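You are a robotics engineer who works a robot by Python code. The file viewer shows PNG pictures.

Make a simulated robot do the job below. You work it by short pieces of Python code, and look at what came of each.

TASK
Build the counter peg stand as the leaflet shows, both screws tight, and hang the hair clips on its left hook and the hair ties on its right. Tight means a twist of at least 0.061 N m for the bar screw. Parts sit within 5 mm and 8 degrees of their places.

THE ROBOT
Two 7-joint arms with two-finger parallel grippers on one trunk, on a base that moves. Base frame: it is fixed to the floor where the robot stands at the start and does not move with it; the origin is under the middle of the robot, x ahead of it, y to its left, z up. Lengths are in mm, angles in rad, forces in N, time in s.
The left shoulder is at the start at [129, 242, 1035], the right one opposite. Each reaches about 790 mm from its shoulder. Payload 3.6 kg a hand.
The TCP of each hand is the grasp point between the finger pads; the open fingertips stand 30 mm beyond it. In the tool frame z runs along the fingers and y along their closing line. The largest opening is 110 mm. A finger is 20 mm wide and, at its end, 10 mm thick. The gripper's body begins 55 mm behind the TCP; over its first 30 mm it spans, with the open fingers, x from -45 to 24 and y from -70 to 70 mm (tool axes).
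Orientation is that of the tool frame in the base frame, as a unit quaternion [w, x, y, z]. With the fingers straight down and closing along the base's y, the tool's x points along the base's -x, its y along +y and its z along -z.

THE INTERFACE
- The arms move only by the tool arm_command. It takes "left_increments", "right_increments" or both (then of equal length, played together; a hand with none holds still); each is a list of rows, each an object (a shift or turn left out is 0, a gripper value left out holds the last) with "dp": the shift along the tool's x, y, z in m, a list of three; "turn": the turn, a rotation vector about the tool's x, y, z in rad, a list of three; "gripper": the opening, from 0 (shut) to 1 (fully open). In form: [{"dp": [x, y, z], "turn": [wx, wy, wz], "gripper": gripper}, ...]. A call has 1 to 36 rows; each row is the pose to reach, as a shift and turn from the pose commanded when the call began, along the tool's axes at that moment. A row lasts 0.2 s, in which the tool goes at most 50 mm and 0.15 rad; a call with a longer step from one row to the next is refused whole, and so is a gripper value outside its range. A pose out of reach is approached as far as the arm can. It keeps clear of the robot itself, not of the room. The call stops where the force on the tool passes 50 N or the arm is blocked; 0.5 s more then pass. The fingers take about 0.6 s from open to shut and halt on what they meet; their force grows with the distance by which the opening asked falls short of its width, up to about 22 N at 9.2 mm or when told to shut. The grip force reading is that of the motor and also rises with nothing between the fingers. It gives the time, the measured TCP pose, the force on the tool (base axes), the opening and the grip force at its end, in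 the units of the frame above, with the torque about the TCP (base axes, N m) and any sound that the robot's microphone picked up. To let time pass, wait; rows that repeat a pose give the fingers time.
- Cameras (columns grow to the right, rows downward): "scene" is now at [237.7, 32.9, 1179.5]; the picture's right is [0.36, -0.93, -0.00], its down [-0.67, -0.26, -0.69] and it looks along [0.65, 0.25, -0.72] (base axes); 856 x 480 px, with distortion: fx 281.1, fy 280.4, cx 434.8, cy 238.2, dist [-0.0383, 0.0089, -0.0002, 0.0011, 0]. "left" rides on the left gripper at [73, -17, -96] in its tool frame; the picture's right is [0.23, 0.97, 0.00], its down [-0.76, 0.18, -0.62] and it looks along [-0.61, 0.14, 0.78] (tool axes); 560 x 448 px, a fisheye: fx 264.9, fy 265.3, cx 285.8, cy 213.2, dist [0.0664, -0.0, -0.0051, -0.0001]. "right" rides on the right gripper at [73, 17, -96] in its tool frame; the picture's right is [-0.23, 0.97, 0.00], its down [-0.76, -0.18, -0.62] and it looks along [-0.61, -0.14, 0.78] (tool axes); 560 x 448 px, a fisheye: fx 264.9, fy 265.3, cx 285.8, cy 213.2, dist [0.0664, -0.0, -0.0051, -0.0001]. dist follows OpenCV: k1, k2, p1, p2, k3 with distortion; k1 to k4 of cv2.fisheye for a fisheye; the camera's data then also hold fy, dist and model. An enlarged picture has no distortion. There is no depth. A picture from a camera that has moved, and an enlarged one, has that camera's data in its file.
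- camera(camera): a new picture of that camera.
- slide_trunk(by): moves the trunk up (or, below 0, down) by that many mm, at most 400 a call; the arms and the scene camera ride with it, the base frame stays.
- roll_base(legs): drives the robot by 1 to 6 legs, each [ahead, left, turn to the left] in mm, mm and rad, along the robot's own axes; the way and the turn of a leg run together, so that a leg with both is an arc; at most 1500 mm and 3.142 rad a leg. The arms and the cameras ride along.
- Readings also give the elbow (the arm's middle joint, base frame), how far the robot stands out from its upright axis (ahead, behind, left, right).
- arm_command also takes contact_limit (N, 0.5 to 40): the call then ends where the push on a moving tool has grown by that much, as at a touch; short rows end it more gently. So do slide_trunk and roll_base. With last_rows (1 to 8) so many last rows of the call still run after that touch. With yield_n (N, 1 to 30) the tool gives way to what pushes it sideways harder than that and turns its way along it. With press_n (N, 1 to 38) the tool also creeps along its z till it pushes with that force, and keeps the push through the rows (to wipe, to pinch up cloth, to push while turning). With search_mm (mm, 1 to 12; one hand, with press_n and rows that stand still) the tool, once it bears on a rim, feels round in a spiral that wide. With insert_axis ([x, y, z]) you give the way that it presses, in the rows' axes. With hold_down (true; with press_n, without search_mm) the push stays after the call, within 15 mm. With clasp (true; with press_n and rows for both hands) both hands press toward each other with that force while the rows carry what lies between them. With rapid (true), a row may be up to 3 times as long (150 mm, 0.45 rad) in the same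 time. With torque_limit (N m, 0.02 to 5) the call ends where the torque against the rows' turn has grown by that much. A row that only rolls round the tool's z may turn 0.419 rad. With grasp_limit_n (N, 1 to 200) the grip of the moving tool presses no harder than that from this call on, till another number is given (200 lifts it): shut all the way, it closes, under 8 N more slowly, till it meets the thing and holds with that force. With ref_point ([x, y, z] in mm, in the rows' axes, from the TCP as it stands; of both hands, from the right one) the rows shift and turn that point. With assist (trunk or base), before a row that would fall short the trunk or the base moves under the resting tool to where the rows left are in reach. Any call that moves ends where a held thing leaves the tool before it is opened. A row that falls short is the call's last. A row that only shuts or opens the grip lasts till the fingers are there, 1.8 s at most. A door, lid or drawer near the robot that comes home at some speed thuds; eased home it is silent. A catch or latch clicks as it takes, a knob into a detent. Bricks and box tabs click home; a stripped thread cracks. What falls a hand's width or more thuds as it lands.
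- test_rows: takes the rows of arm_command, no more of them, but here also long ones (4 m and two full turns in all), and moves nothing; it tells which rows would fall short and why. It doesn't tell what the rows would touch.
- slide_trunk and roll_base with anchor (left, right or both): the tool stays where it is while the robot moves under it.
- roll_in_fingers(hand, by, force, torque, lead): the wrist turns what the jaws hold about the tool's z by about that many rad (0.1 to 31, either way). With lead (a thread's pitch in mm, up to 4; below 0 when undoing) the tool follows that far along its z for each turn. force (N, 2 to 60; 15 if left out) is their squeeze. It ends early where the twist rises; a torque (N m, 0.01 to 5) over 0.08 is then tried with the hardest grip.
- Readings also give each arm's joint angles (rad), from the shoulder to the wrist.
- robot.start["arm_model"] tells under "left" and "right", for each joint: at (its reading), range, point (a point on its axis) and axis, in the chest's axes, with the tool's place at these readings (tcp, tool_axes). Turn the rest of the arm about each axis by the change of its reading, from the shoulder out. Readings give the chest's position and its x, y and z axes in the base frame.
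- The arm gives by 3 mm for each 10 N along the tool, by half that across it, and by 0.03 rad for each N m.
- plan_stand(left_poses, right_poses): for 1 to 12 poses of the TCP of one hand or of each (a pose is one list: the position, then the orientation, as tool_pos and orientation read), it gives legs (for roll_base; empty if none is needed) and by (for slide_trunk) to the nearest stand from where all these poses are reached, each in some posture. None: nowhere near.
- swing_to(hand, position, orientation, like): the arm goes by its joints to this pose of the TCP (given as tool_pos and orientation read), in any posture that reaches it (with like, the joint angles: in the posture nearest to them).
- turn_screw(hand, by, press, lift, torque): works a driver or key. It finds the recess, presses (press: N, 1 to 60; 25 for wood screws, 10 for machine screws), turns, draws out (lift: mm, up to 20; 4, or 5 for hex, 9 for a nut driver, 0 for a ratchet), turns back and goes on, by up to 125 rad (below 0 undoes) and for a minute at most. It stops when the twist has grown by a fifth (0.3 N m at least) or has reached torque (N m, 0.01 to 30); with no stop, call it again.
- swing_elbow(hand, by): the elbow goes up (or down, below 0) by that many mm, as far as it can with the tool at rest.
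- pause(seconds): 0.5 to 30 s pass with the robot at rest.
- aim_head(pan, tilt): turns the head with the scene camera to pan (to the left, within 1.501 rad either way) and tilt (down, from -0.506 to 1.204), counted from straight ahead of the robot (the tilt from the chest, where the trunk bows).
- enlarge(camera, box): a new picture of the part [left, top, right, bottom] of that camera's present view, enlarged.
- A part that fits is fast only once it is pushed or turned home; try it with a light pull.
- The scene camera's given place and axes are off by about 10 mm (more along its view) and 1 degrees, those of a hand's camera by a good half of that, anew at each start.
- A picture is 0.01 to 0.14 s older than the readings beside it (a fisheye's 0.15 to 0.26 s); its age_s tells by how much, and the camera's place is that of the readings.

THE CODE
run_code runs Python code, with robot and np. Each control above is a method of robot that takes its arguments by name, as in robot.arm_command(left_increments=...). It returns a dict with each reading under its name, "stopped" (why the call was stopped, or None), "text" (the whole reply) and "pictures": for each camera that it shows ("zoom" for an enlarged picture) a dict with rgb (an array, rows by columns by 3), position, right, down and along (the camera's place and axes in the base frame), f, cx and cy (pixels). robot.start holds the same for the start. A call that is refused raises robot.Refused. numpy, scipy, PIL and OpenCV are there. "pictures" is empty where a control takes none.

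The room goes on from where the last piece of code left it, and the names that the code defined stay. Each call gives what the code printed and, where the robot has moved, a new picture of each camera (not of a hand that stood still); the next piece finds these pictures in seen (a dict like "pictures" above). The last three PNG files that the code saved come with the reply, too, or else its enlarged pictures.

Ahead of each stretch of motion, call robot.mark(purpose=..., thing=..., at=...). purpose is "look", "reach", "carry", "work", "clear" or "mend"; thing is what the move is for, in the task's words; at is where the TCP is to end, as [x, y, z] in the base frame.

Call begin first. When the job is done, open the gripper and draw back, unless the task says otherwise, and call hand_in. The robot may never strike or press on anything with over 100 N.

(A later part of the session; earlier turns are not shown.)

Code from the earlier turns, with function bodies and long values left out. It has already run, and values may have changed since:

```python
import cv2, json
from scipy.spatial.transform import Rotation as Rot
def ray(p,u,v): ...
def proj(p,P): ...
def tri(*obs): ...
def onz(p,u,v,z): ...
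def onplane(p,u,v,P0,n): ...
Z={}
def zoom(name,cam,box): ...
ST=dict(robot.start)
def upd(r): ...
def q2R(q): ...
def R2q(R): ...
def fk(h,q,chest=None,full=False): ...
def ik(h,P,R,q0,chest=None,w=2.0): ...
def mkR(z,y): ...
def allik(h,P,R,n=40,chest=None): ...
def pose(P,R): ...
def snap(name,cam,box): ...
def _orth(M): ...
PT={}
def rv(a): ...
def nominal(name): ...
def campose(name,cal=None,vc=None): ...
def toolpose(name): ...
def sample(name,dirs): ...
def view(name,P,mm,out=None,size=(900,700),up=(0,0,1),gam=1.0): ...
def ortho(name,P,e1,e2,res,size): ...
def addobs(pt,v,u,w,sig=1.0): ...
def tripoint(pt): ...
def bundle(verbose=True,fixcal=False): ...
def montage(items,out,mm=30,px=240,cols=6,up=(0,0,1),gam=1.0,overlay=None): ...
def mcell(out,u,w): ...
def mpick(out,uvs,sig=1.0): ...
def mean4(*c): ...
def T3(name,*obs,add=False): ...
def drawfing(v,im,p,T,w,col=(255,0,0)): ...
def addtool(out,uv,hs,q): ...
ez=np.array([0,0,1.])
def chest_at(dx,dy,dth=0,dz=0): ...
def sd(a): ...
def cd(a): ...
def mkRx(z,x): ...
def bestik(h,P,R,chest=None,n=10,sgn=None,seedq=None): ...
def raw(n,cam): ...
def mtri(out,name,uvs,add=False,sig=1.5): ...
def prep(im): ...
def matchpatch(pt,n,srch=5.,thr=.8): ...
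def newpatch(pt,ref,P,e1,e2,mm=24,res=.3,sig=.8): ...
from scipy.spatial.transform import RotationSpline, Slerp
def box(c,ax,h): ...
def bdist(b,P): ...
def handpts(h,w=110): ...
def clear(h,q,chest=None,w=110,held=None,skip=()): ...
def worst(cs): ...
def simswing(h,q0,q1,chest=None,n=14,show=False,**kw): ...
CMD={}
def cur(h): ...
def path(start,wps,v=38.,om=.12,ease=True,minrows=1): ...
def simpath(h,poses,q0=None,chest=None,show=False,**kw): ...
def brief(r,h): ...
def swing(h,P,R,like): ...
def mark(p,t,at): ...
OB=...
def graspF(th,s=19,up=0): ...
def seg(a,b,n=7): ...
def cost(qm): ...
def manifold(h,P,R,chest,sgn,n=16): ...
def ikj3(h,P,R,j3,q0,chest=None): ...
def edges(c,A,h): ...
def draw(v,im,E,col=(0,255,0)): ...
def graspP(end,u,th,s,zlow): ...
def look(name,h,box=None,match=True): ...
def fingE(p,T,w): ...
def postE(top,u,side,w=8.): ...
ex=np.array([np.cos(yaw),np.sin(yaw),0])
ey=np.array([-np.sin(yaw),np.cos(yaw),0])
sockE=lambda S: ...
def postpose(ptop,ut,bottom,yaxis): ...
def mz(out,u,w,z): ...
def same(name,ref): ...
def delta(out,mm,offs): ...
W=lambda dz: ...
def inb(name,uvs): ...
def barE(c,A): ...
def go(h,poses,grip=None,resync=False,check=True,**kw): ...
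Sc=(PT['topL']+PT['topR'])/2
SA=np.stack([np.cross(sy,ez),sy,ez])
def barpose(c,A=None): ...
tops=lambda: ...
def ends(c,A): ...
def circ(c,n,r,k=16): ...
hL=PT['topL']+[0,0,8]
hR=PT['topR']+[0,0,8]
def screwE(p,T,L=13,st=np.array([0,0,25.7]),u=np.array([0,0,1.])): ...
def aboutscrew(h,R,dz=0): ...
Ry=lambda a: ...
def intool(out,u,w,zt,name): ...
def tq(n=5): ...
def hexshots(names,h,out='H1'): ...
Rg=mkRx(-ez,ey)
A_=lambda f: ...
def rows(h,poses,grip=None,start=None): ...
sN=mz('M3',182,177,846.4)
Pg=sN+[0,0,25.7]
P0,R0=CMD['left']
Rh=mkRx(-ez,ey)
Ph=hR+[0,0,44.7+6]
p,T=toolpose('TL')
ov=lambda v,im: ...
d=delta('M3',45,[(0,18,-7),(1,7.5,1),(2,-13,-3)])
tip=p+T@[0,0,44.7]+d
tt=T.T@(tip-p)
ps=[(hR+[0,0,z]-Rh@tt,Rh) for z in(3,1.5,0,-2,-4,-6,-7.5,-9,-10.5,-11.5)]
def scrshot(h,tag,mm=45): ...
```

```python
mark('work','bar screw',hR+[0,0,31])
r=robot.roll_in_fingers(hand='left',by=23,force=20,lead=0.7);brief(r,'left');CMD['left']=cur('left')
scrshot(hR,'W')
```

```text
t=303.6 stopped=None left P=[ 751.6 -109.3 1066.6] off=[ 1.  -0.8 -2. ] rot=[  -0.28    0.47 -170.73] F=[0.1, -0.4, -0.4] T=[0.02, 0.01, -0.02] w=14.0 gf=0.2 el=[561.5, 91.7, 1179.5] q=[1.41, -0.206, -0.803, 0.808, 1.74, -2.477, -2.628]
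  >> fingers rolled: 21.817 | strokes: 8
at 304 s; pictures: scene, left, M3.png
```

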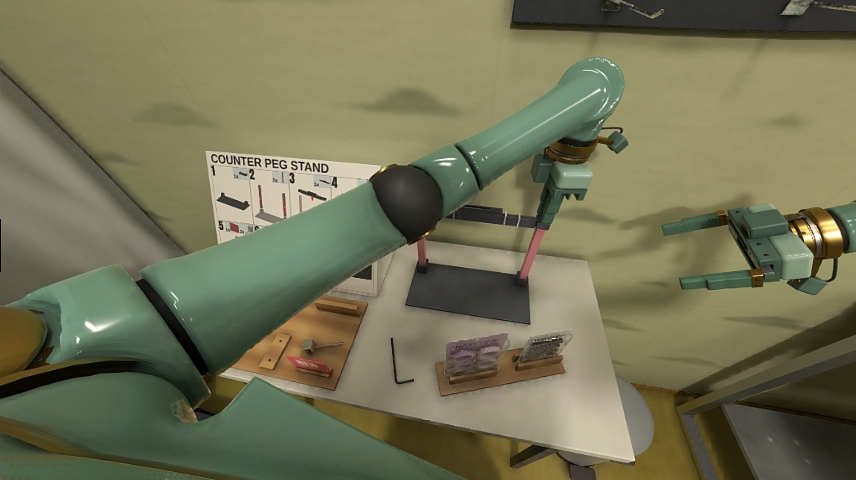

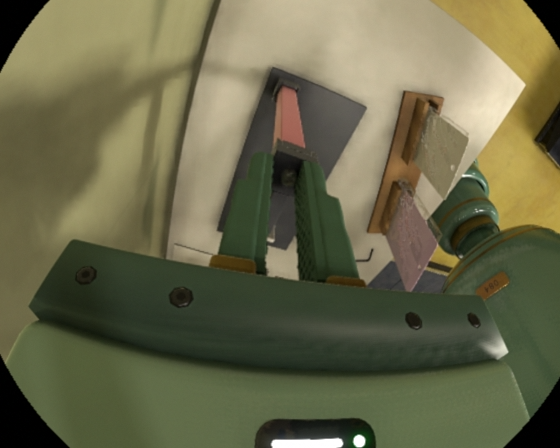

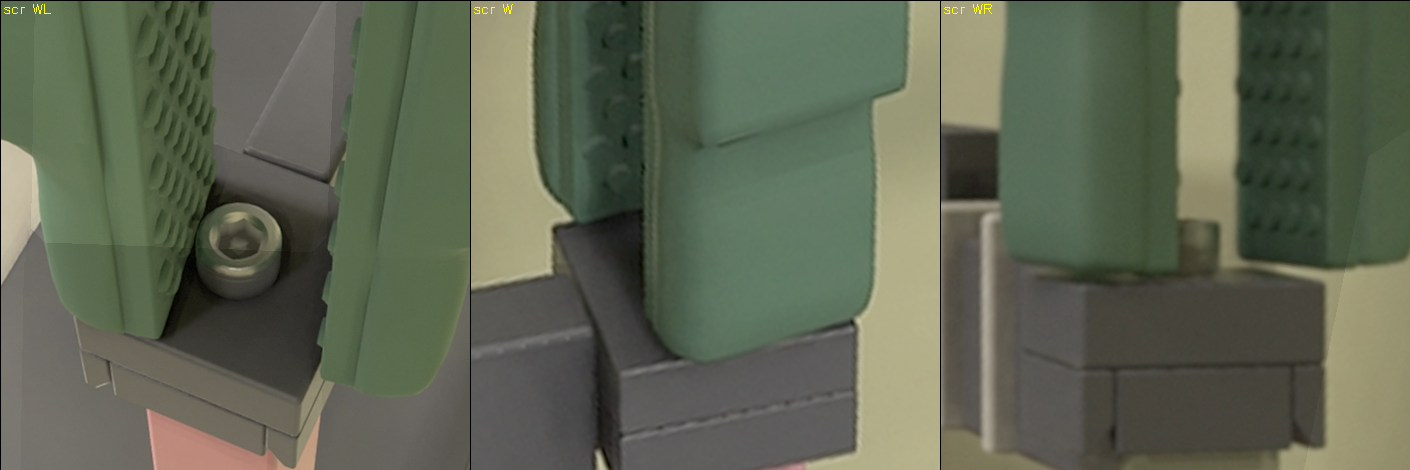

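```python
r=robot.roll_in_fingers(hand='left',by=2.8,force=22,lead=0.05);brief(r,'left');CMD['left']=cur('left')
scrshot(hR,'X');hexshots(['WL','XL'],hR)
```

```text
t=323.3 stopped=None left P=[ 751.  -109.5 1066. ] off=[-0.6 -0.2 -0.6] rot=[ 0.18  0.16 20.05] F=[0.0, 0.1, 1.7] T=[0.02, -0.01, 0.05] w=14.0 gf=0.2 el=[557.8, 89.9, 1181.3] q=[1.414, -0.208, -0.806, 0.799, 1.74, -2.471, -2.283]
  >> fingers rolled: 2.793 | strokes: 3
at 323 s; pictures: scene, left, M3.png, H1.png
```

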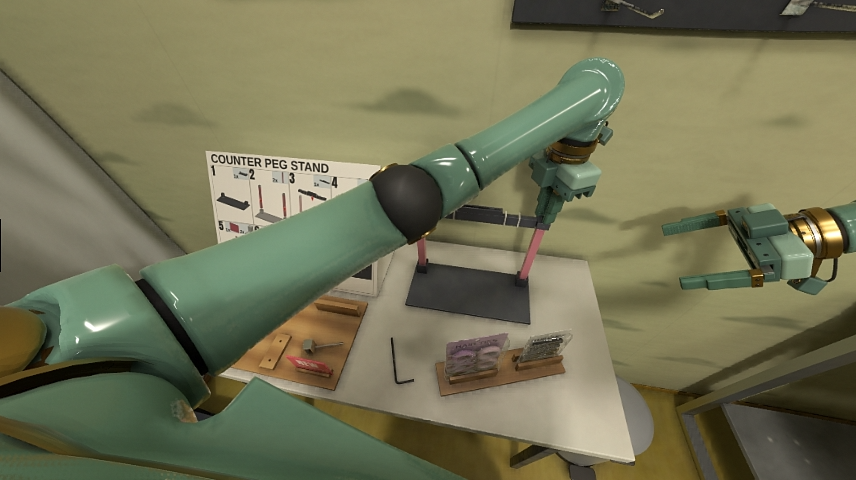

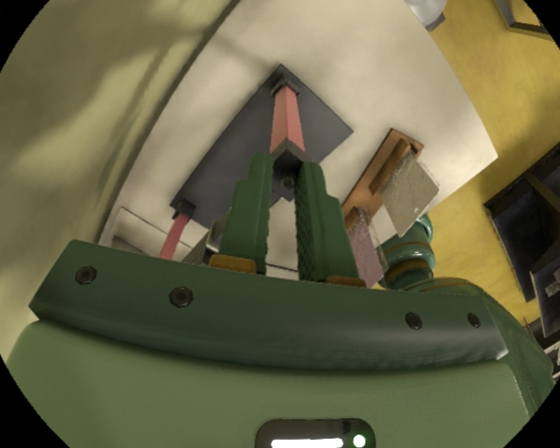

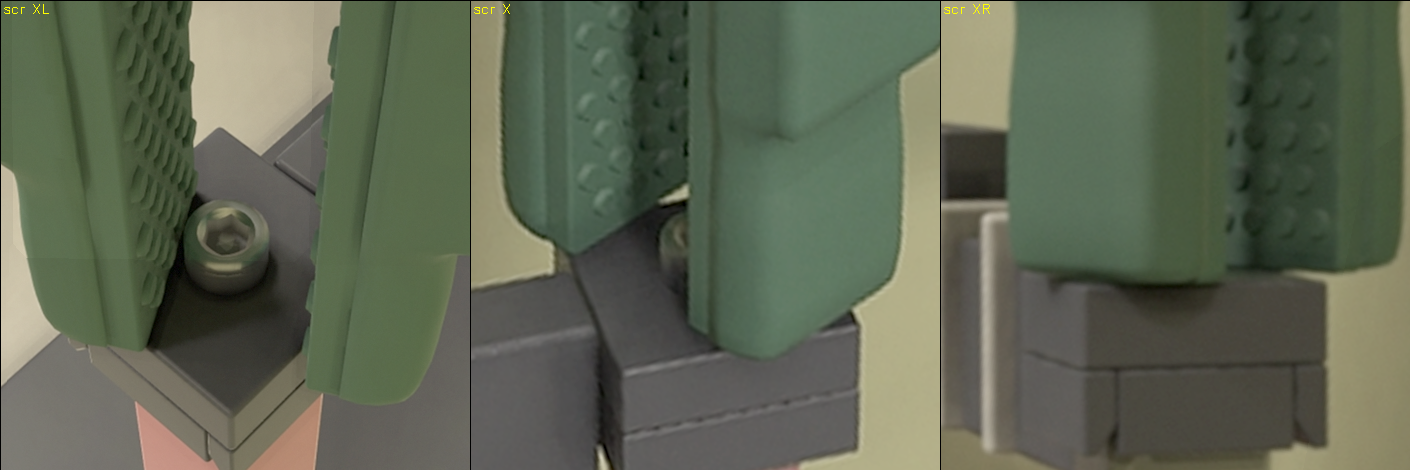

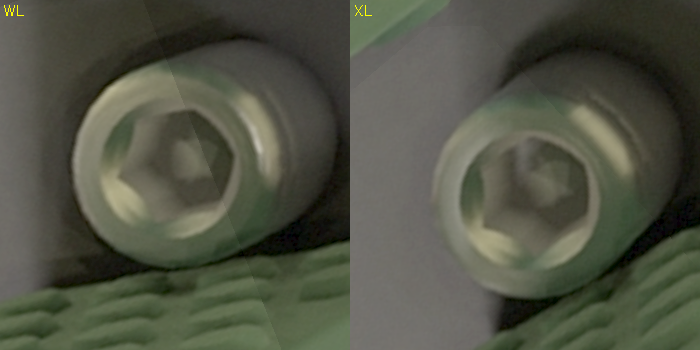

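```python
ht=intool('M3',226,231,25.1,'XL');print(ht)
P0,R0=CMD['left'];P1=P0+R0@[ht[0],ht[1],-1.2]
r=go('left',[(P1,R0),(P1,R0)])
r=go('left',[CMD['left']],grip=0)
r=go('left',[(P1,R0@rv([0,0,a])) for a in np.arange(1,6)*.1])
scrshot(hR,'Y');hexshots(['XL','YL'],hR)
```

```text
[-2.063  2.749 25.068]
t=324.2 stopped=None left P=[ 747.4 -109.6 1067.3] off=[-0.2 -0.3  0.1] rot=[0. 0. 0.] F=[1.3, 0.1, -0.9] T=[-0.02, 0.0, -0.01] w=13.9 gf=0.1 el=[562.0, 93.9, 1178.7] q=[1.405, -0.199, -0.812, 0.834, 1.772, -2.499, -2.243]
  >> left joints allow a turn about the tool's z of: [0.698, -5.76]
t=325.1 stopped=None left P=[ 748.8 -110.2 1068.5] off=[ 1.2 -0.9  1.3] rot=[0. 0. 0.] F=[-0.8, 0.7, -0.4] T=[0.05, -0.05, 0.01] w=6.5 gf=22.2 el=[558.3, 94.1, 1177.7] q=[1.408, -0.201, -0.81, 0.826, 1.768, -2.498, -2.25]
  >> left joints allow a turn about the tool's z of: [0.698, -5.76]
t=326.5 stopped=None left P=[ 747.5 -110.9 1067.1] off=[-0.1 -1.6 -0.1] rot=[ 0.27 -0.38 -0.11] F=[0.2, -0.9, 1.8] T=[-0.05, 0.01, 0.05] w=6.5 gf=22.0 el=[562.7, 95.1, 1177.7] q=[1.417, -0.19, -0.841, 0.84, 1.791, -2.489, -2.74]
  >> left joints allow a turn about the tool's z of: [0.175, -6.283]
at 326 s; pictures: scene, left, M3.png, H1.png
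```

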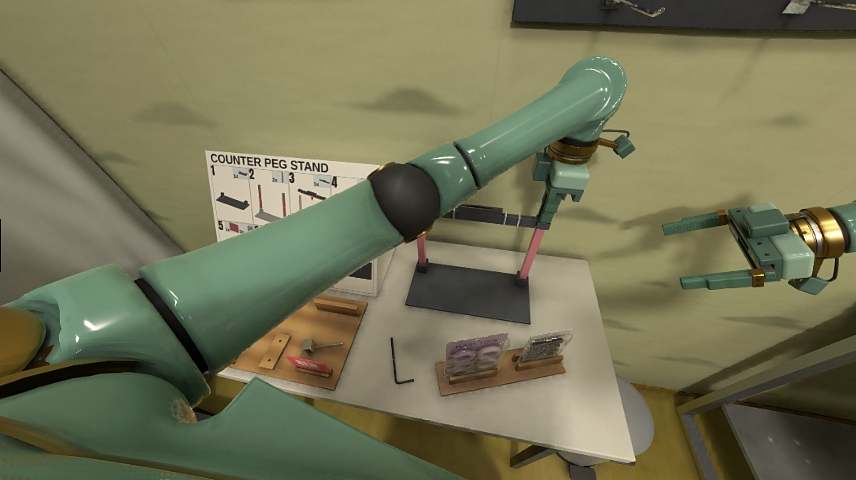

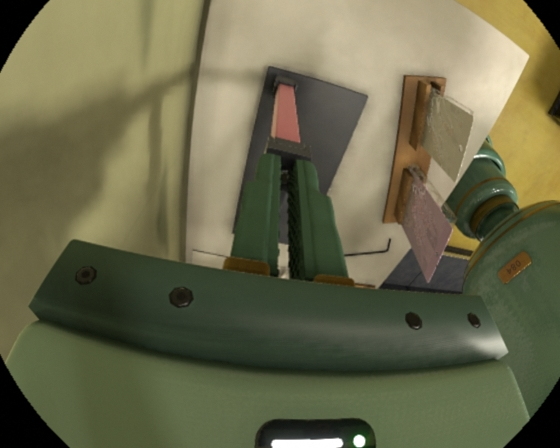

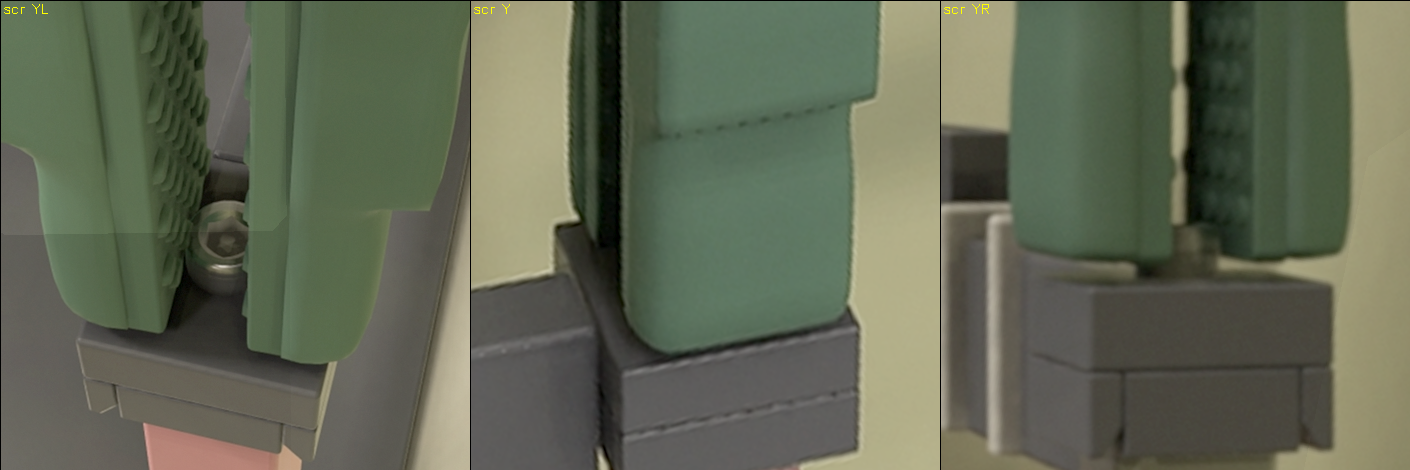

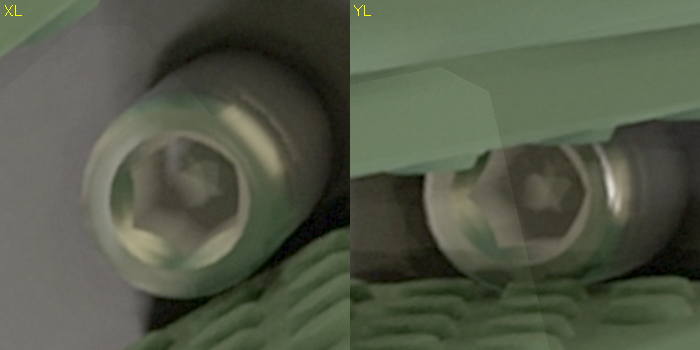

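```python
r=robot.roll_in_fingers(hand='left',by=4.7,force=22,lead=0.1);brief(r,'left');CMD['left']=cur('left')
scrshot(hR,'X');hexshots(['YL','XL'],hR)
```

```text
t=349.3 stopped=None left P=[ 747.8 -110.2 1068.8] off=[ 0.2 -0.9  1.6] rot=[ 1.06 -0.45 91.53] F=[1.5, -0.4, -1.2] T=[-0.01, -0.02, 0.01] w=13.5 gf=0.0 el=[564.9, 100.7, 1189.9] q=[1.471, -0.164, -0.967, 0.813, 1.876, -2.398, -1.176]
  >> fingers rolled: 4.695 | strokes: 3
at 349 s; pictures: scene, left, M3.png, H1.png
```

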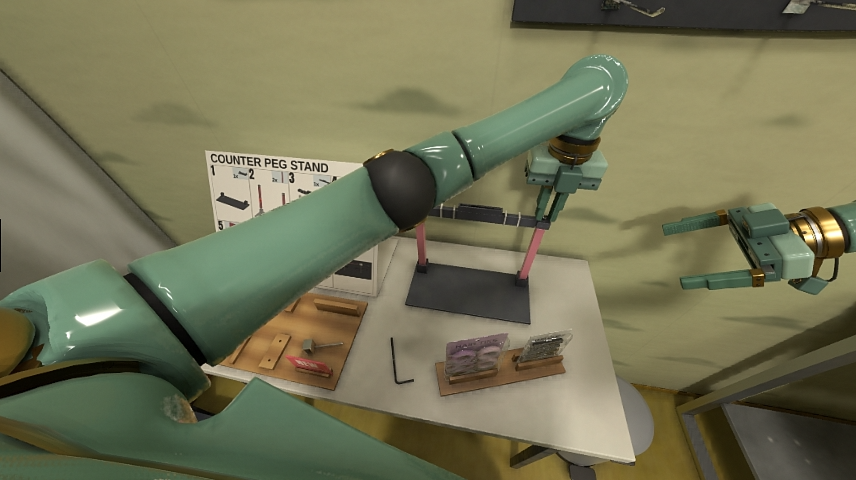

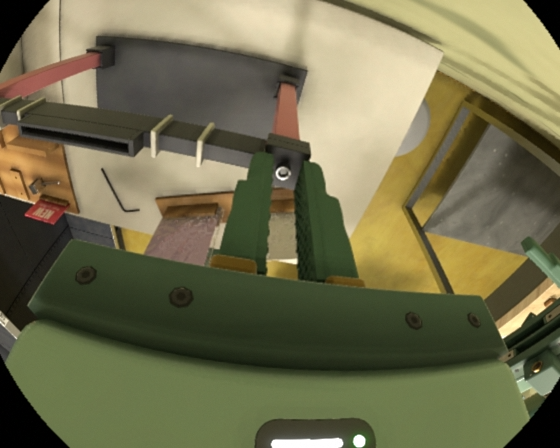

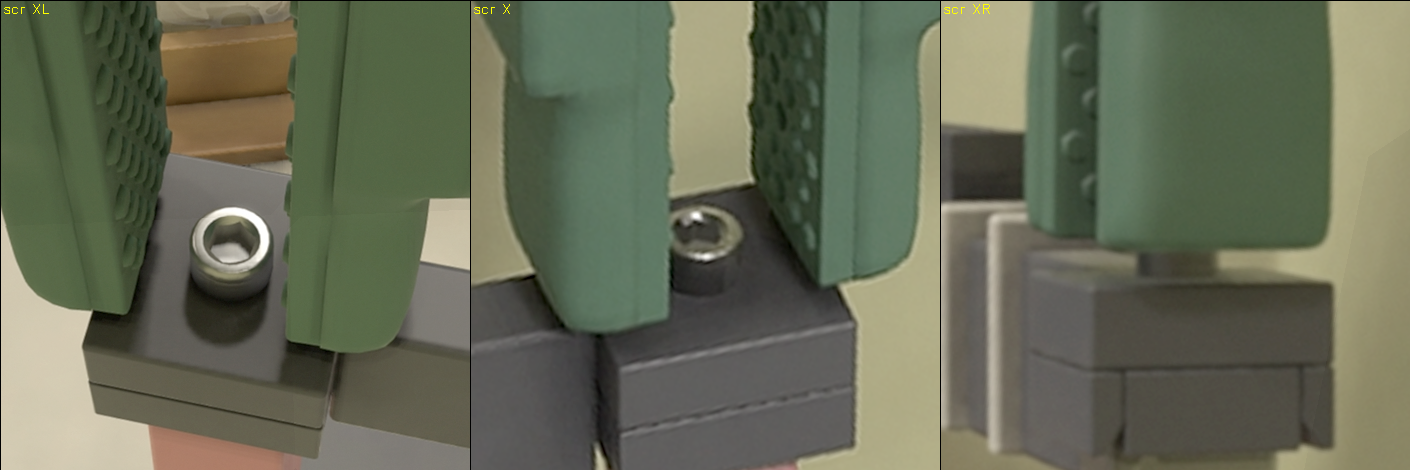

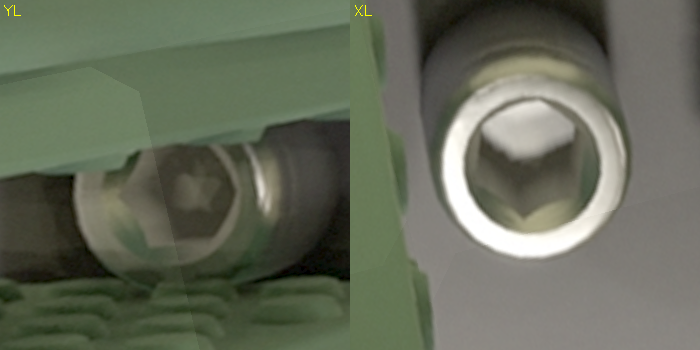

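```python
K1=Z['K1'];zk=PT['keyE'][2];print(PT['keyE'])
e1=onz(K1,195,146,zk);m1=onz(K1,372,505,zk);m2=onz(K1,445,537,zk);e2=onz(K1,565,474,zk)
uk=(e1-m1)/np.linalg.norm(e1-m1);sk=(e2-m2)/np.linalg.norm(e2-m2);ck=m1+uk*((m2-m1)@uk);print(ck,uk,sk,uk@sk,np.linalg.norm(e1-ck),np.linalg.norm(e2-ck))
sk=np.cross(-ez,uk);KEY0=(ck.copy(),uk.copy())
Rk=mkRx(-ez,uk);Pk=ck+20*uk+[0,0,28.2];print(Pk)
kt=np.array([-20,33.,28.2])
def keypose(h,psi,dz=0,kt_=None):
    R=rv([0,0,np.radians(psi)])@mkRx(ex,-ey);return h+[0,0,dz]-R@(kt if kt_ is None else kt_),R
OB['rhand']=box([695,-400,1100],np.eye(3),[75,92,75])
qk=ik('left',Pk,Rk,[1.4,.6,-1.5,2.2,1.8,-1.9,-.9])[0];print(qk,worst([clear('left',qk,w=12)]))
for nm,h in(('R',hR),('L',hL)):
    q=np.array([1.3,.6,-1.5,2.,.9,-1.9,-2.4])
    for psi in(25,10,-5,-20,-35,-50,-60):
        P,R=keypose(h,psi,2)
        for k in range(3): q,e=ik('left',P,R,q,w=1)
        c=worst([clear('left',q,w=4)]);print(nm,psi,q.round(2),round(e,1),fk('left',q,full=True)[2][3].round(0),{k:v[:2] for k,v in c.items() if v[0]<60})
```

```text
[543.123 145.934 821.626]
[459.386 105.882 821.6  ] [0.904 0.428 0.   ] [ 0.428 -0.904  0.   ] -0.00022720043036065585 92.61554411702645 33.94197223666928
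[477.464 114.438 849.8  ]
[ 1.011  0.828 -1.666  2.302  1.383 -1.754 -0.498] {'upper': (167, 'sign', 0), 'fore': (62, 'ties', 0), 'wrist': (44, 'ties', 0), 'body': (22, 'ties', 0), 'fing': (2, 'table', 0)}
R 25 [ 1.17 -0.35 -1.49  0.97  0.52 -2.56 -2.05] 0.0 [ 506.   48. 1102.] {'fore': (37, 'rhand'), 'wrist': (42, 'rhand'), 'body': (26, 'rhand'), 'fing': (10, 'bar')}
R 10 [ 1.23 -0.15 -1.62  1.36  0.53 -2.44 -2.12] 0.0 [ 538.  105. 1104.] {'fore': (58, 'ties'), 'body': (51, 'rhand'), 'fing': (11, 'bar')}
R -5 [ 1.35  0.02 -1.78  1.63  0.49 -2.23 -2.16] 0.0 [ 565.  154. 1131.] {'fore': (56, 'ties'), 'body': (58, 'clips'), 'fing': (11, 'bar')}
R -20 [ 1.5   0.15 -1.95  1.81  0.35 -1.93 -2.18] 0.0 [ 582.  197. 1173.] {'fore': (47, 'ties'), 'wrist': (52, 'ties'), 'body': (58, 'bar'), 'fing': (11, 'bar')}
R -35 [ 1.66  0.26 -2.12  1.92  0.12 -1.6  -2.14] 0.0 [ 588.  231. 1217.] {'fore': (50, 'ties'), 'wrist': (55, 'ties'), 'body': (42, 'bar'), 'fing': (11, 'bar')}
R -50 [ 1.79  0.34 -2.29  1.92 -0.24 -1.27 -2.  ] 0.0 [ 586.  257. 1253.] {'wrist': (58, 'bar'), 'body': (22, 'bar'), 'fing': (11, 'bar')}
R -60 [ 1.85  0.37 -2.37  1.88 -0.54 -1.09 -1.83] 0.0 [ 582.  269. 1268.] {'wrist': (38, 'bar'), 'body': (8, 'bar'), 'fing': (10, 'bar')}
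L 25 [ 0.92  0.43 -1.3   1.97  0.39 -2.68 -2.19] 0.0 [ 507.  291. 1040.] {'fore': (52, 'ties'), 'wrist': (57, 'ties'), 'body': (45, 'bar'), 'fing': (6, 'bar')}
L 10 [ 1.07  0.63 -1.52  2.15  0.32 -2.39 -2.24] 0.0 [ 515.  346. 1085.] {'fore': (53, 'ties'), 'wrist': (58, 'ties'), 'fing': (8, 'bar')}
L -5 [ 1.24  0.82 -1.75  2.27  0.12 -2.   -2.31] 0.0 [ 509.  395. 1135.] {'fing': (11, 'bar')}
L -20 [ 1.4   1.01 -1.94  2.32 -0.19 -1.54 -2.36] 0.0 [ 484.  438. 1175.] {'fing': (11, 'bar')}
L -35 [ 1.51  1.17 -2.05  2.27 -0.58 -1.04 -2.31] 0.0 [ 451.  470. 1200.] {'body': (52, 'leaf'), 'fing': (11, 'bar')}
L -50 [ 1.61  1.25 -2.12  2.15 -1.17 -0.67 -1.93] 0.0 [ 429.  485. 1214.] {'body': (32, 'leaf'), 'fing': (11, 'bar')}
L -60 [ 1.76  1.24 -2.27  2.03 -1.67 -0.65 -1.41] 0.0 [ 434.  483. 1229.] {'body': (19, 'leaf'), 'fing': (11, 'bar')}
at 349 s; pictures: none, as the robot has not moved
```

```python
p,T=toolpose('XL');CMD['left']=(p,T)
ps=path(CMD['left'],[(p+[-3,0,15],T),([680,-20,1085],T),([560,120,1010],Rk),(Pk+[8,6,60],Rk),(Pk+[0,0,16],Rk)],v=40)
q=simpath('left',ps,w=14)
mark('reach','hex key',Pk)
r=go('left',ps,grip=14)
print(look('KL2','left',[130,0,560,260]));p,T=toolpose('KL2');print(p-CMD['left'][0],np.degrees(Rot.from_matrix(T@Rk.T).as_rotvec()))
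snap('K2','scene',[330,150,600,400]);snap('KR2','right',[200,60,400,230])
keyE_=lambda c,u,s:[(c,c+92.6*u),(c,c+34*s)]
ov=lambda v,im:draw(v,im,keyE_(ck,uk,sk))
montage([('key','KL2',ck+15*uk+12*sk),('tip','KL2',ck+31*sk),('tip','K2',ck+31*sk)],'M3',mm=60,px=470,cols=3,up=None,gam=.6,overlay=ov)
montage([('tip','KL2',ck+31*sk),('tip','K2',ck+31*sk),('tip','KR2',ck+31*sk),('end','KL2',ck+90*uk),('end','K2',ck+90*uk)],'M4',mm=14,px=280,cols=5,gam=.45,overlay=lambda v,im:None)
```

```text
sim 15 rows err 0.0 margin 0.08 {'upper': (127, 'sign', 14), 'fore': (21, 'whook', 0), 'wrist': (26, 'whook', 0), 'body': (22, 'ties', 14), 'fing': (4, 'bar', 0)}
t=352.7 stopped=None left P=[478.2 115.6 866.6] off=[0.7 1.2 0.8] rot=[-0.1   0.45 -0.26] F=[0.1, -0.4, 0.5] T=[0.03, -0.05, -0.02] w=13.5 gf=0.1 el=[447.2, 403.5, 1057.9] q=[0.775, 0.831, -1.354, 2.34, 1.485, -1.991, -0.508]
  >> left joints allow a turn about the tool's z of: [2.443, -3.491]
0
[-0.139  0.514  0.867] [-0.112  0.434 -0.274]
at 353 s; pictures: scene, left, M3.png, M4.png
```

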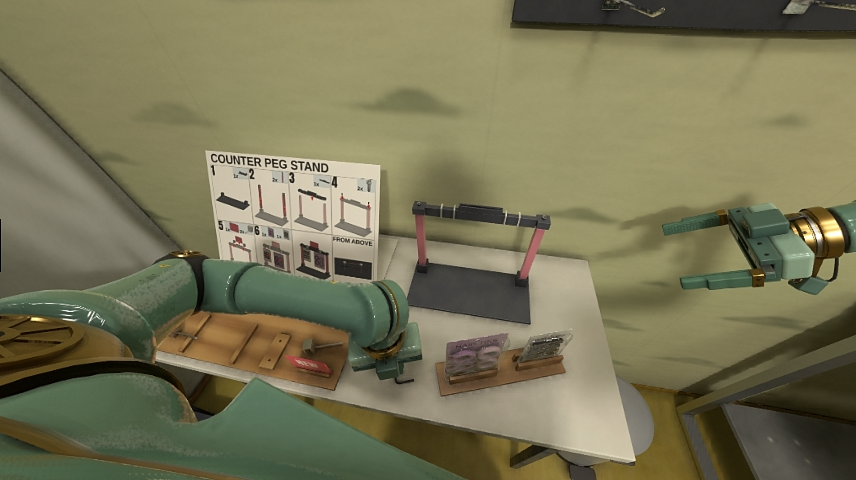

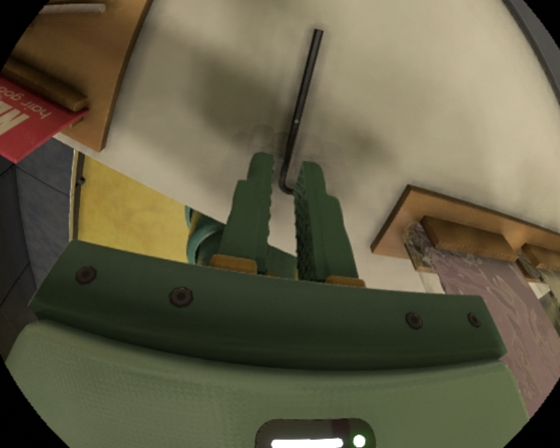

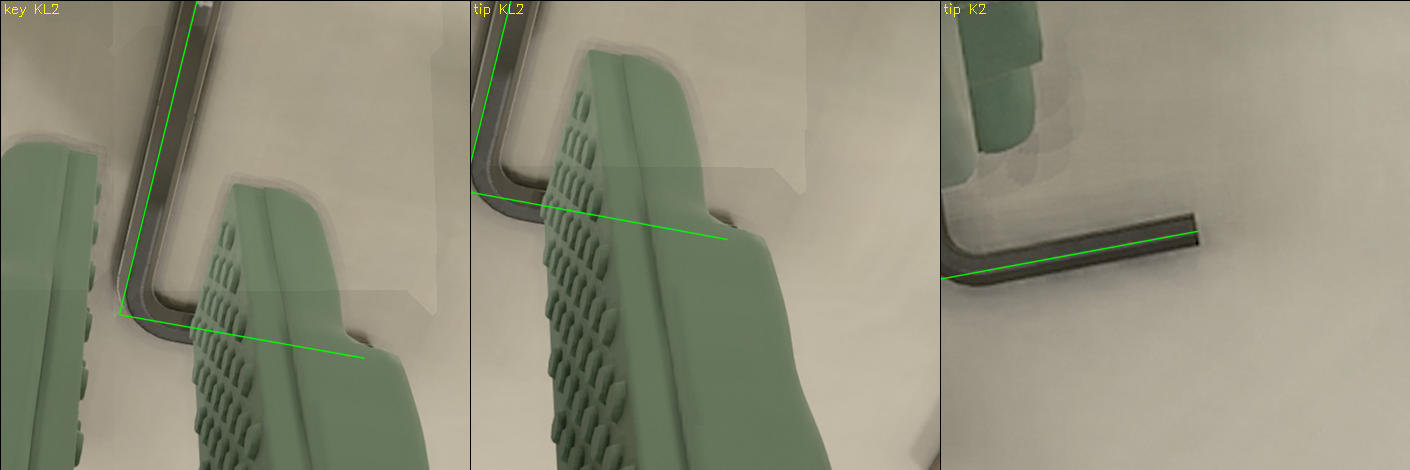

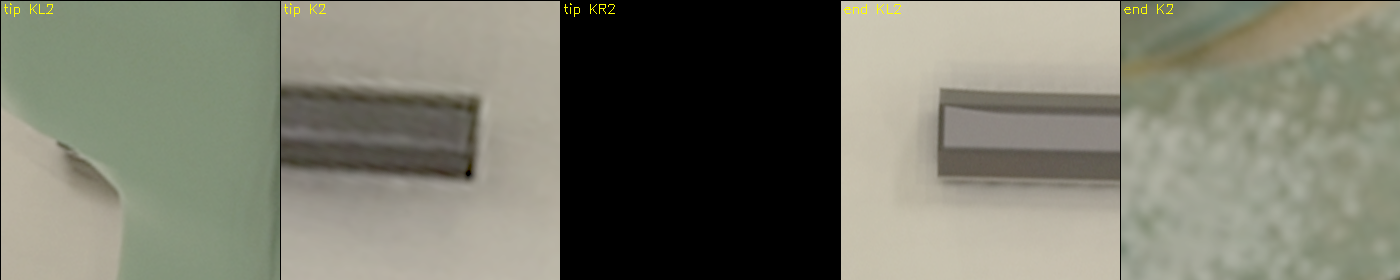

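```python
CMD['left']=(p,T);Rk2=rv(np.radians(2)*uk*np.sign(np.cross(uk,-ez)@sk))@Rk;print(Rk2[:,2]@sk)
tipc=ck+20*uk+.6*sk;tipc[2]=zk-2
ps=[(tipc+[0,0,z]-30*Rk2[:,2],Rk2) for z in(13,9,6,4,2.5,1.5,.5,-.5,-1.5,-2.5)]
r=go('left',ps,contact_limit=2.5)
print(cur('left')[0]+30*cur('left')[1][:,2])
r=go('left',[CMD['left']],grip=0)
look('KL3','left',[200,0,420,260],False);p,T=toolpose('KL3');snap('K3','scene',[330,320,472,400])
montage([('key','KL3',ck+25*uk+8*sk),('tip','K3',ck+15*sk)],'M3',mm=70,px=500,cols=2,up=None,gam=.6,overlay=ov)
```

```text
0.034899496702500976
t=355.1 stopped=stopped in row 9 (left hand): the force on the tool changed by as much as was asked; the commanded pose now lies on the row's line, as far along as the tool got left P=[478.1 114.6 849.6] off=[ 0.8 -0.2  2.5] rot=[-0.19 -0.18 -0.14] F=[-0.6, 0.1, 1.0] T=[0.02, 0.05, 0.02] w=13.5 gf=0.1 el=[434.7, 407.7, 1054.2] q=[0.714, 0.843, -1.344, 2.316, 1.365, -1.899, -0.585]
  >> left joints allow a turn about the tool's z of: [2.443, -3.665] | stopped in row 9 (left hand): the force on the tool changed by as much as was asked; the commanded pose now lies on the row's line, as far along as the tool got
[478.641 113.553 819.623]
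t=355.6 stopped=None left P=[478.9 115.5 850.9] off=[0.8 0.9 1.3] rot=[0.08 0.14 0.25] F=[-0.1, -0.2, 0.3] T=[0.0, 0.03, 0.04] w=3.9 gf=21.9 el=[433.8, 406.7, 1056.3] q=[0.712, 0.846, -1.342, 2.316, 1.365, -1.897, -0.586]
  >> left joints allow a turn about the tool's z of: [2.443, -3.665]
at 356 s; pictures: scene, left, M3.png
```

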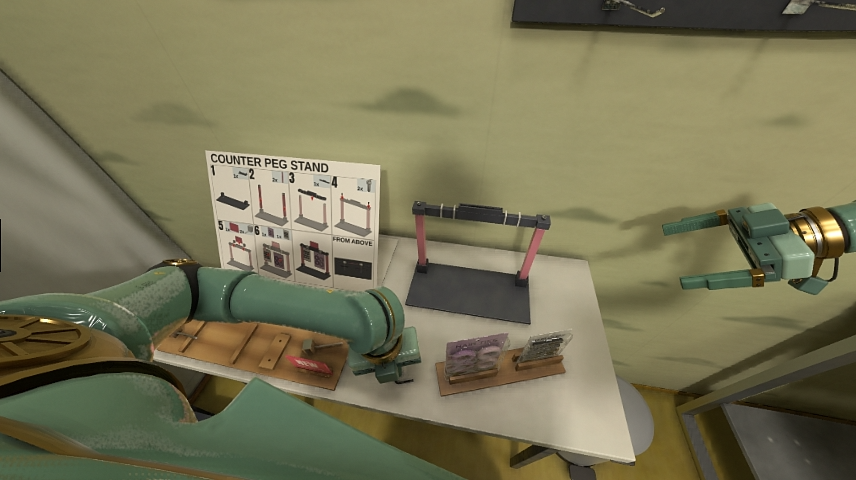

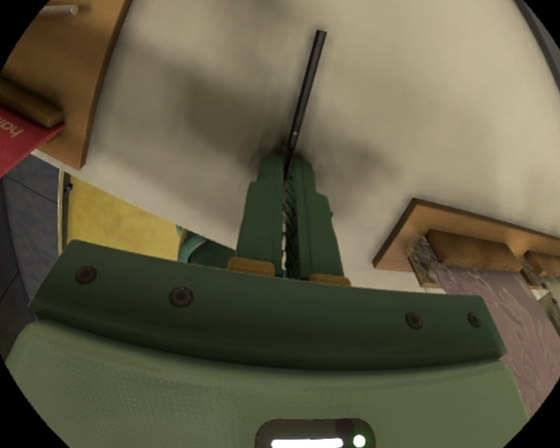

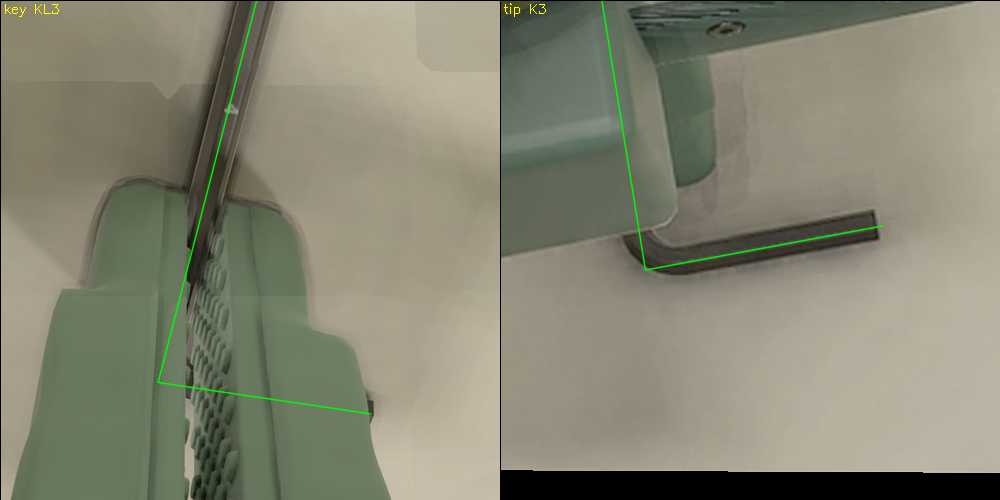

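```python
ckt=T.T@(ck-p);ckt[1]=0;skt=T.T@sk;ukt=np.array([1.,0,0]);skt[0]=0;skt/=np.linalg.norm(skt);print(ckt,skt);PICK=(p.copy(),T.copy())
def keypose(h,psi,dz=0):
    u=rv([0,0,np.radians(psi)])@(-ey);A=np.stack([ukt,skt,np.cross(ukt,skt)],1);B=np.stack([u,-ez,np.cross(u,-ez)],1);R=B@A.T
    return h+[0,0,dz]-R@(ckt+33.7*skt),R
HL=hL+[0,0,4.8];HR=hR+[0,0,4.8]
Ph,Rh=keypose(HL,9,7);print(Ph)
CMD['left']=(p,T);sl=Slerp([0,1],Rot.from_matrix([T,Rh]))
held=[ckt+s*ukt for s in np.linspace(0,93,8)]+[ckt+34*skt]
ps=path(CMD['left'],[(p+[3,0,30],T),([600,130,960],sl(.3).as_matrix()),([665,122,1060],sl(.7).as_matrix()),(Ph+[-14,0,14],sl(.96).as_matrix()),(Ph,Rh)],v=36,om=.11)
simpath('left',ps[1:],w=4,held=held)
mark('carry','hex key',Ph)
r=go('left',ps)
def keyshot(h,tag,mm=50,dz=8):
    global p,T
    look(tag+'L','left',[230,100,420,270],False);snap(tag,'scene',[360,150,600,250]);snap(tag+'R','right',[210,110,334,230]);p,T=toolpose(tag+'L')
    c=p+T@ckt;tip=c+33.7*T@skt
    ov=lambda v,im:(draw(v,im,[(c,tip),(c,c+90*T@ukt)]+circ(tip,T@skt,2.3,6)),draw(v,im,circ(h,ez,4.1),(255,255,0)))
    montage([('key',n,h+[0,0,dz]) for n in(tag+'L',tag,tag+'R')],'M3',mm=mm,px=470,cols=3,gam=.7,overlay=ov);print('tip-head',(tip-h).round(2))
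keyshot(HL,'Ka',mm=70,dz=18)
```

```text
[-21.013   0.     28.58 ] [0.    0.999 0.036]
[ 707.161  103.28  1081.43 ]
sim 23 rows err 0.0 margin 0.02 {'upper': (147, 'sign', 0), 'fore': (71, 'ties', 22), 'wrist': (56, 'ties', 0), 'body': (11, 'ties', 3), 'fing': (19, 'bar', 22), 'held': (-1, 'bar', 12)}
t=360.9 stopped=None left P=[ 707.1  104.  1082.8] off=[-0.1  0.7  1.4] rot=[ 0.29 -0.44 -0.06] F=[0.4, 0.3, -0.5] T=[0.02, 0.03, -0.01] w=3.9 gf=21.9 el=[584.6, 261.2, 1285.3] q=[1.908, 0.342, -2.405, 2.197, 1.358, -2.71, -1.129]
  >> left joints allow a turn about the tool's z of: [1.92, -6.283]
tip-head [-0.99  0.59  7.95]
at 361 s; pictures: scene, left, M3.png
```

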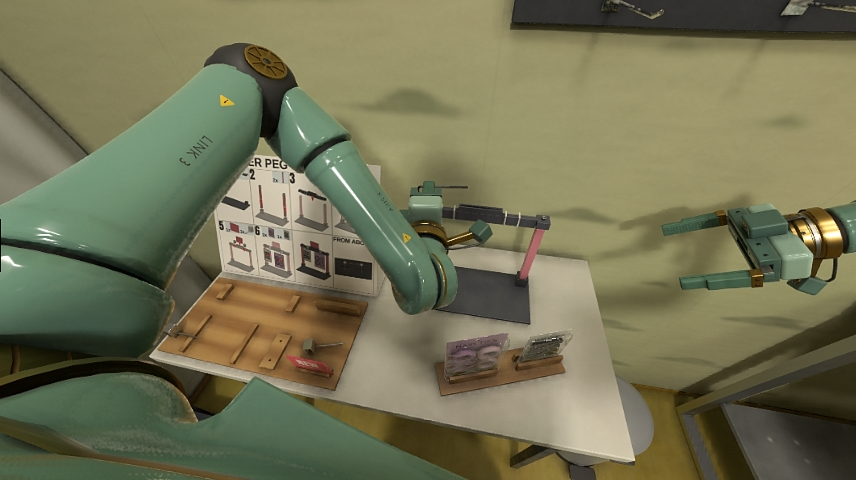

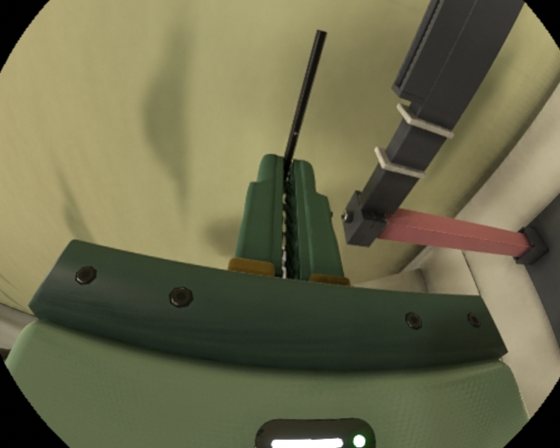

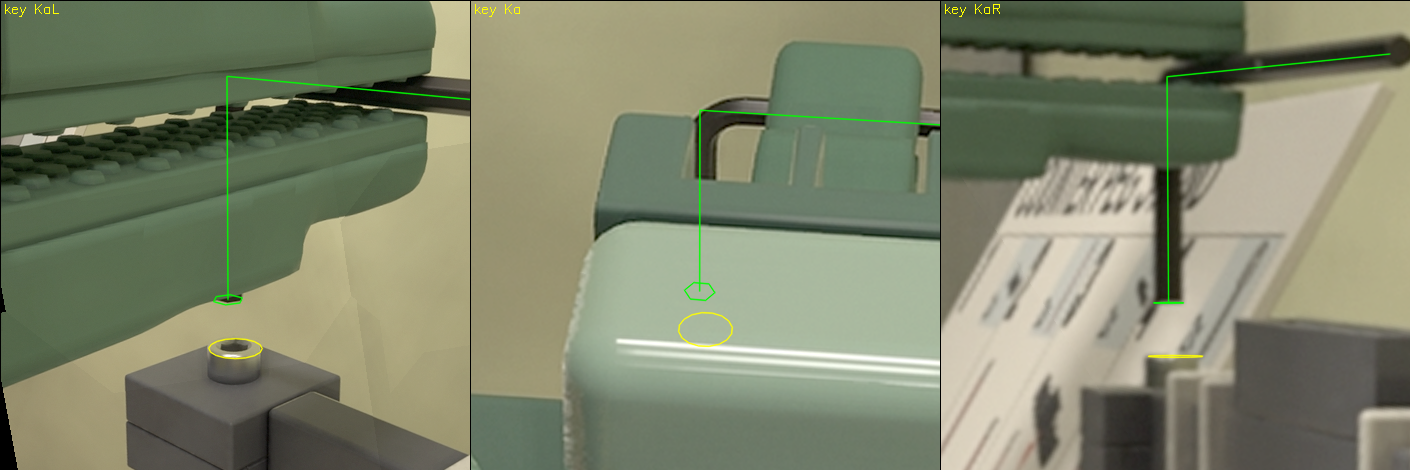

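```python
def keyzoom(h,tag,mm=20,dz=4,names=None):
    c=p+T@ckt;tip=c+33.7*T@skt
    def ov(v,im):
        for P,col in((tip,(0,255,0)),(h,(255,255,0))):
            u,w=proj(v,P)[0];cv2.drawMarker(im,(int(round(u)),int(round(w))),col,cv2.MARKER_CROSS,14,1)
        print(v['snap'],proj(v,[tip,h]).round(0).tolist())
    montage([('key',n,h+[0,0,dz]) for n in(names or(tag+'L',tag+'R'))],'M3',mm=mm,px=500,cols=len(names or 'ab'),gam=.6,overlay=ov)
keyzoom(HL,'Ka');hexshots(['KaL','K2','R3'],hL)
```

```text
KaL [[221.0, 158.0], [250.0, 343.0]]
KaR [[224.0, 151.0], [250.0, 350.0]]
at 361 s; pictures: M3.png, H1.png
```

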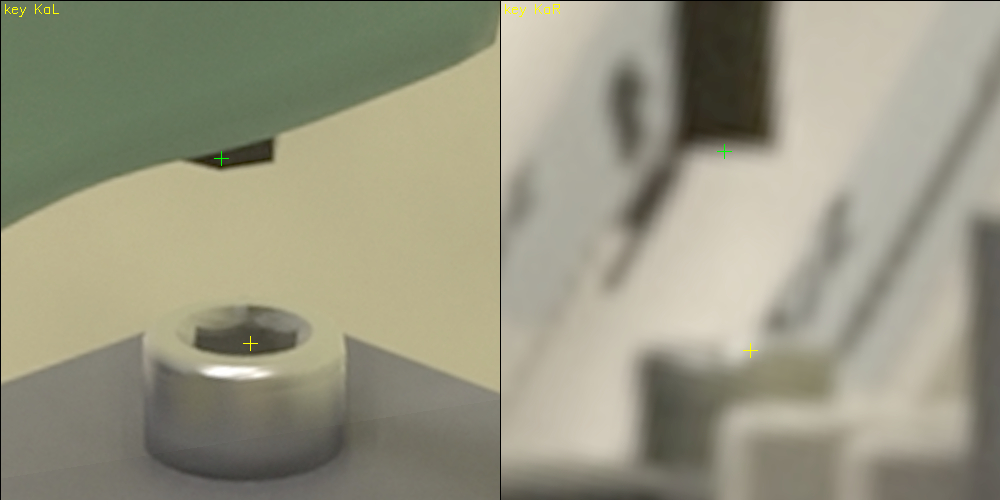

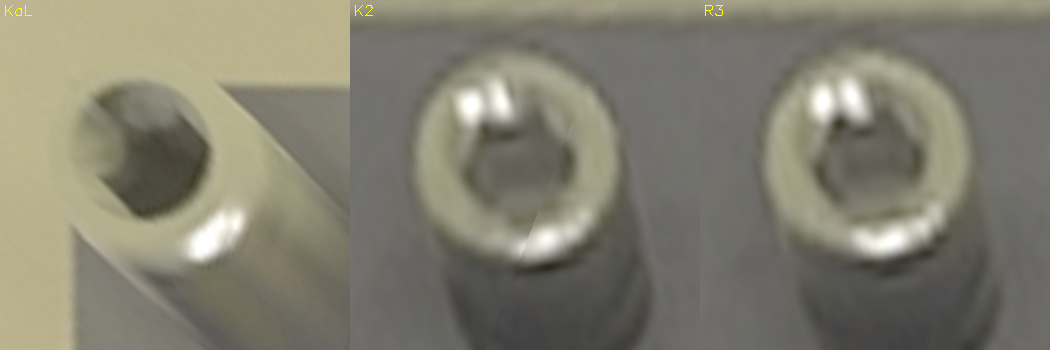

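```python
d=delta('M3',20,[(0,6.5,None),(1,13,-8)])
off=(p+T@(ckt+33.7*skt)+d)-HL;print(off)
CMD['left']=(p,T);Hv=HL-d
mark('work','bar screw',keypose(Hv,8,-2.5)[0])
r=go('left',[keypose(Hv,8,z) for z in(5,3,1.5,1.2)],contact_limit=3)
keyshot(HL,'Kb');keyzoom(HL,'Kb',dz=1)
```

```text
delta [0.54 0.24 0.31] res [-0. -0. -0.]
[-0.442  0.83   8.267]
t=361.9 stopped=None left P=[ 707.3  102.8 1075.5] off=[ 1.2 -0.6  0.2] rot=[-0.36  0.07 -0.09] F=[-0.5, 0.4, 0.1] T=[0.0, 0.01, 0.0] w=3.9 gf=21.9 el=[582.0, 260.9, 1283.4] q=[1.901, 0.34, -2.421, 2.192, 1.295, -2.655, -1.159]
  >> left joints allow a turn about the tool's z of: [1.92, -6.283]
tip-head [ 0.33 -1.09  0.74]
KbL [[274.0, 261.0], [250.0, 273.0]]
KbR [[261.0, 257.0], [250.0, 275.0]]
at 362 s; pictures: scene, left, M3.png
```

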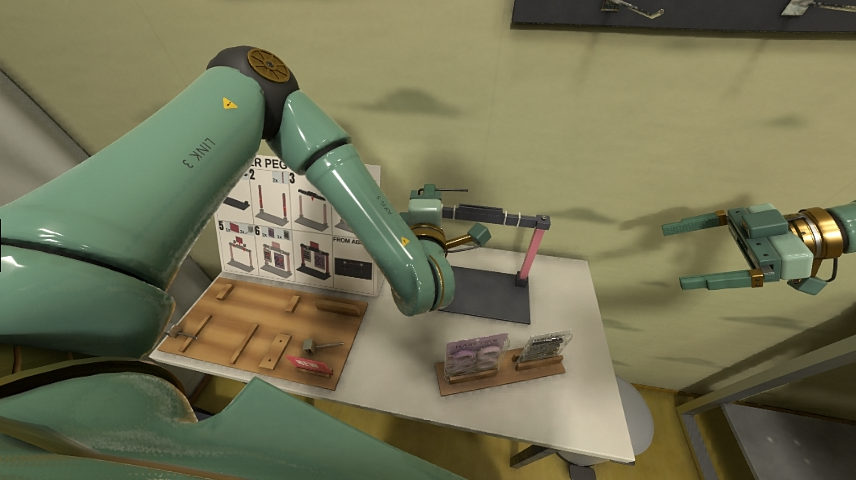

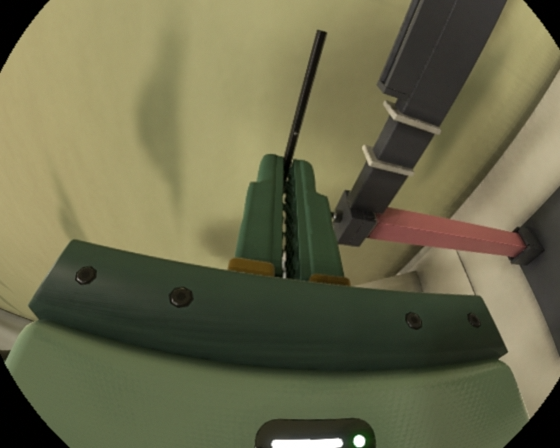

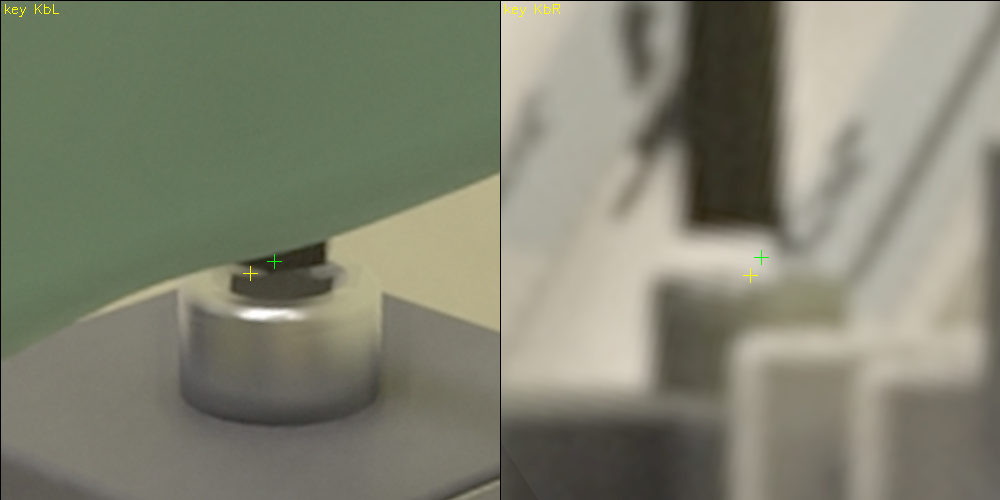

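```python
d=delta('M3',20,[(0,-6.5,None),(1,-19,-47)]);d[2]=0
Hv=Hv-d
r=go('left',[keypose(Hv,8,z) for z in(1.2,.5,-.3,-1,-2,-3,-4,-5)],contact_limit=4)
keyshot(HL,'Kc');keyzoom(HL,'Kc',dz=1)
```

```text
delta [-0.81 -0.55  1.9 ] res [-0.  0.  0.]
t=364.0 stopped=stopped in row 8 (left hand): the force on the tool changed by as much as was asked; the commanded pose now lies on the row's line, as far along as the tool got left P=[ 707.3  103.4 1072.3] off=[ 0.3 -0.6  3.2] rot=[-0.08  0.15  0.07] F=[-0.6, 1.0, 2.1] T=[0.09, -0.07, 0.05] w=3.9 gf=22.1 el=[584.6, 260.0, 1283.6] q=[1.892, 0.337, -2.426, 2.182, 1.288, -2.653, -1.157]
  >> left joints allow a turn about the tool's z of: [1.92, -6.283] | stopped in row 8 (left hand): the force on the tool changed by as much as was asked; the commanded pose now lies on the row's line, as far along as the tool got
tip-head [ 1.16 -0.6  -2.22]
KcL [[282.0, 323.0], [250.0, 274.0]]
KcR [[280.0, 331.0], [250.0, 275.0]]
at 364 s; pictures: scene, left, M3.png
```

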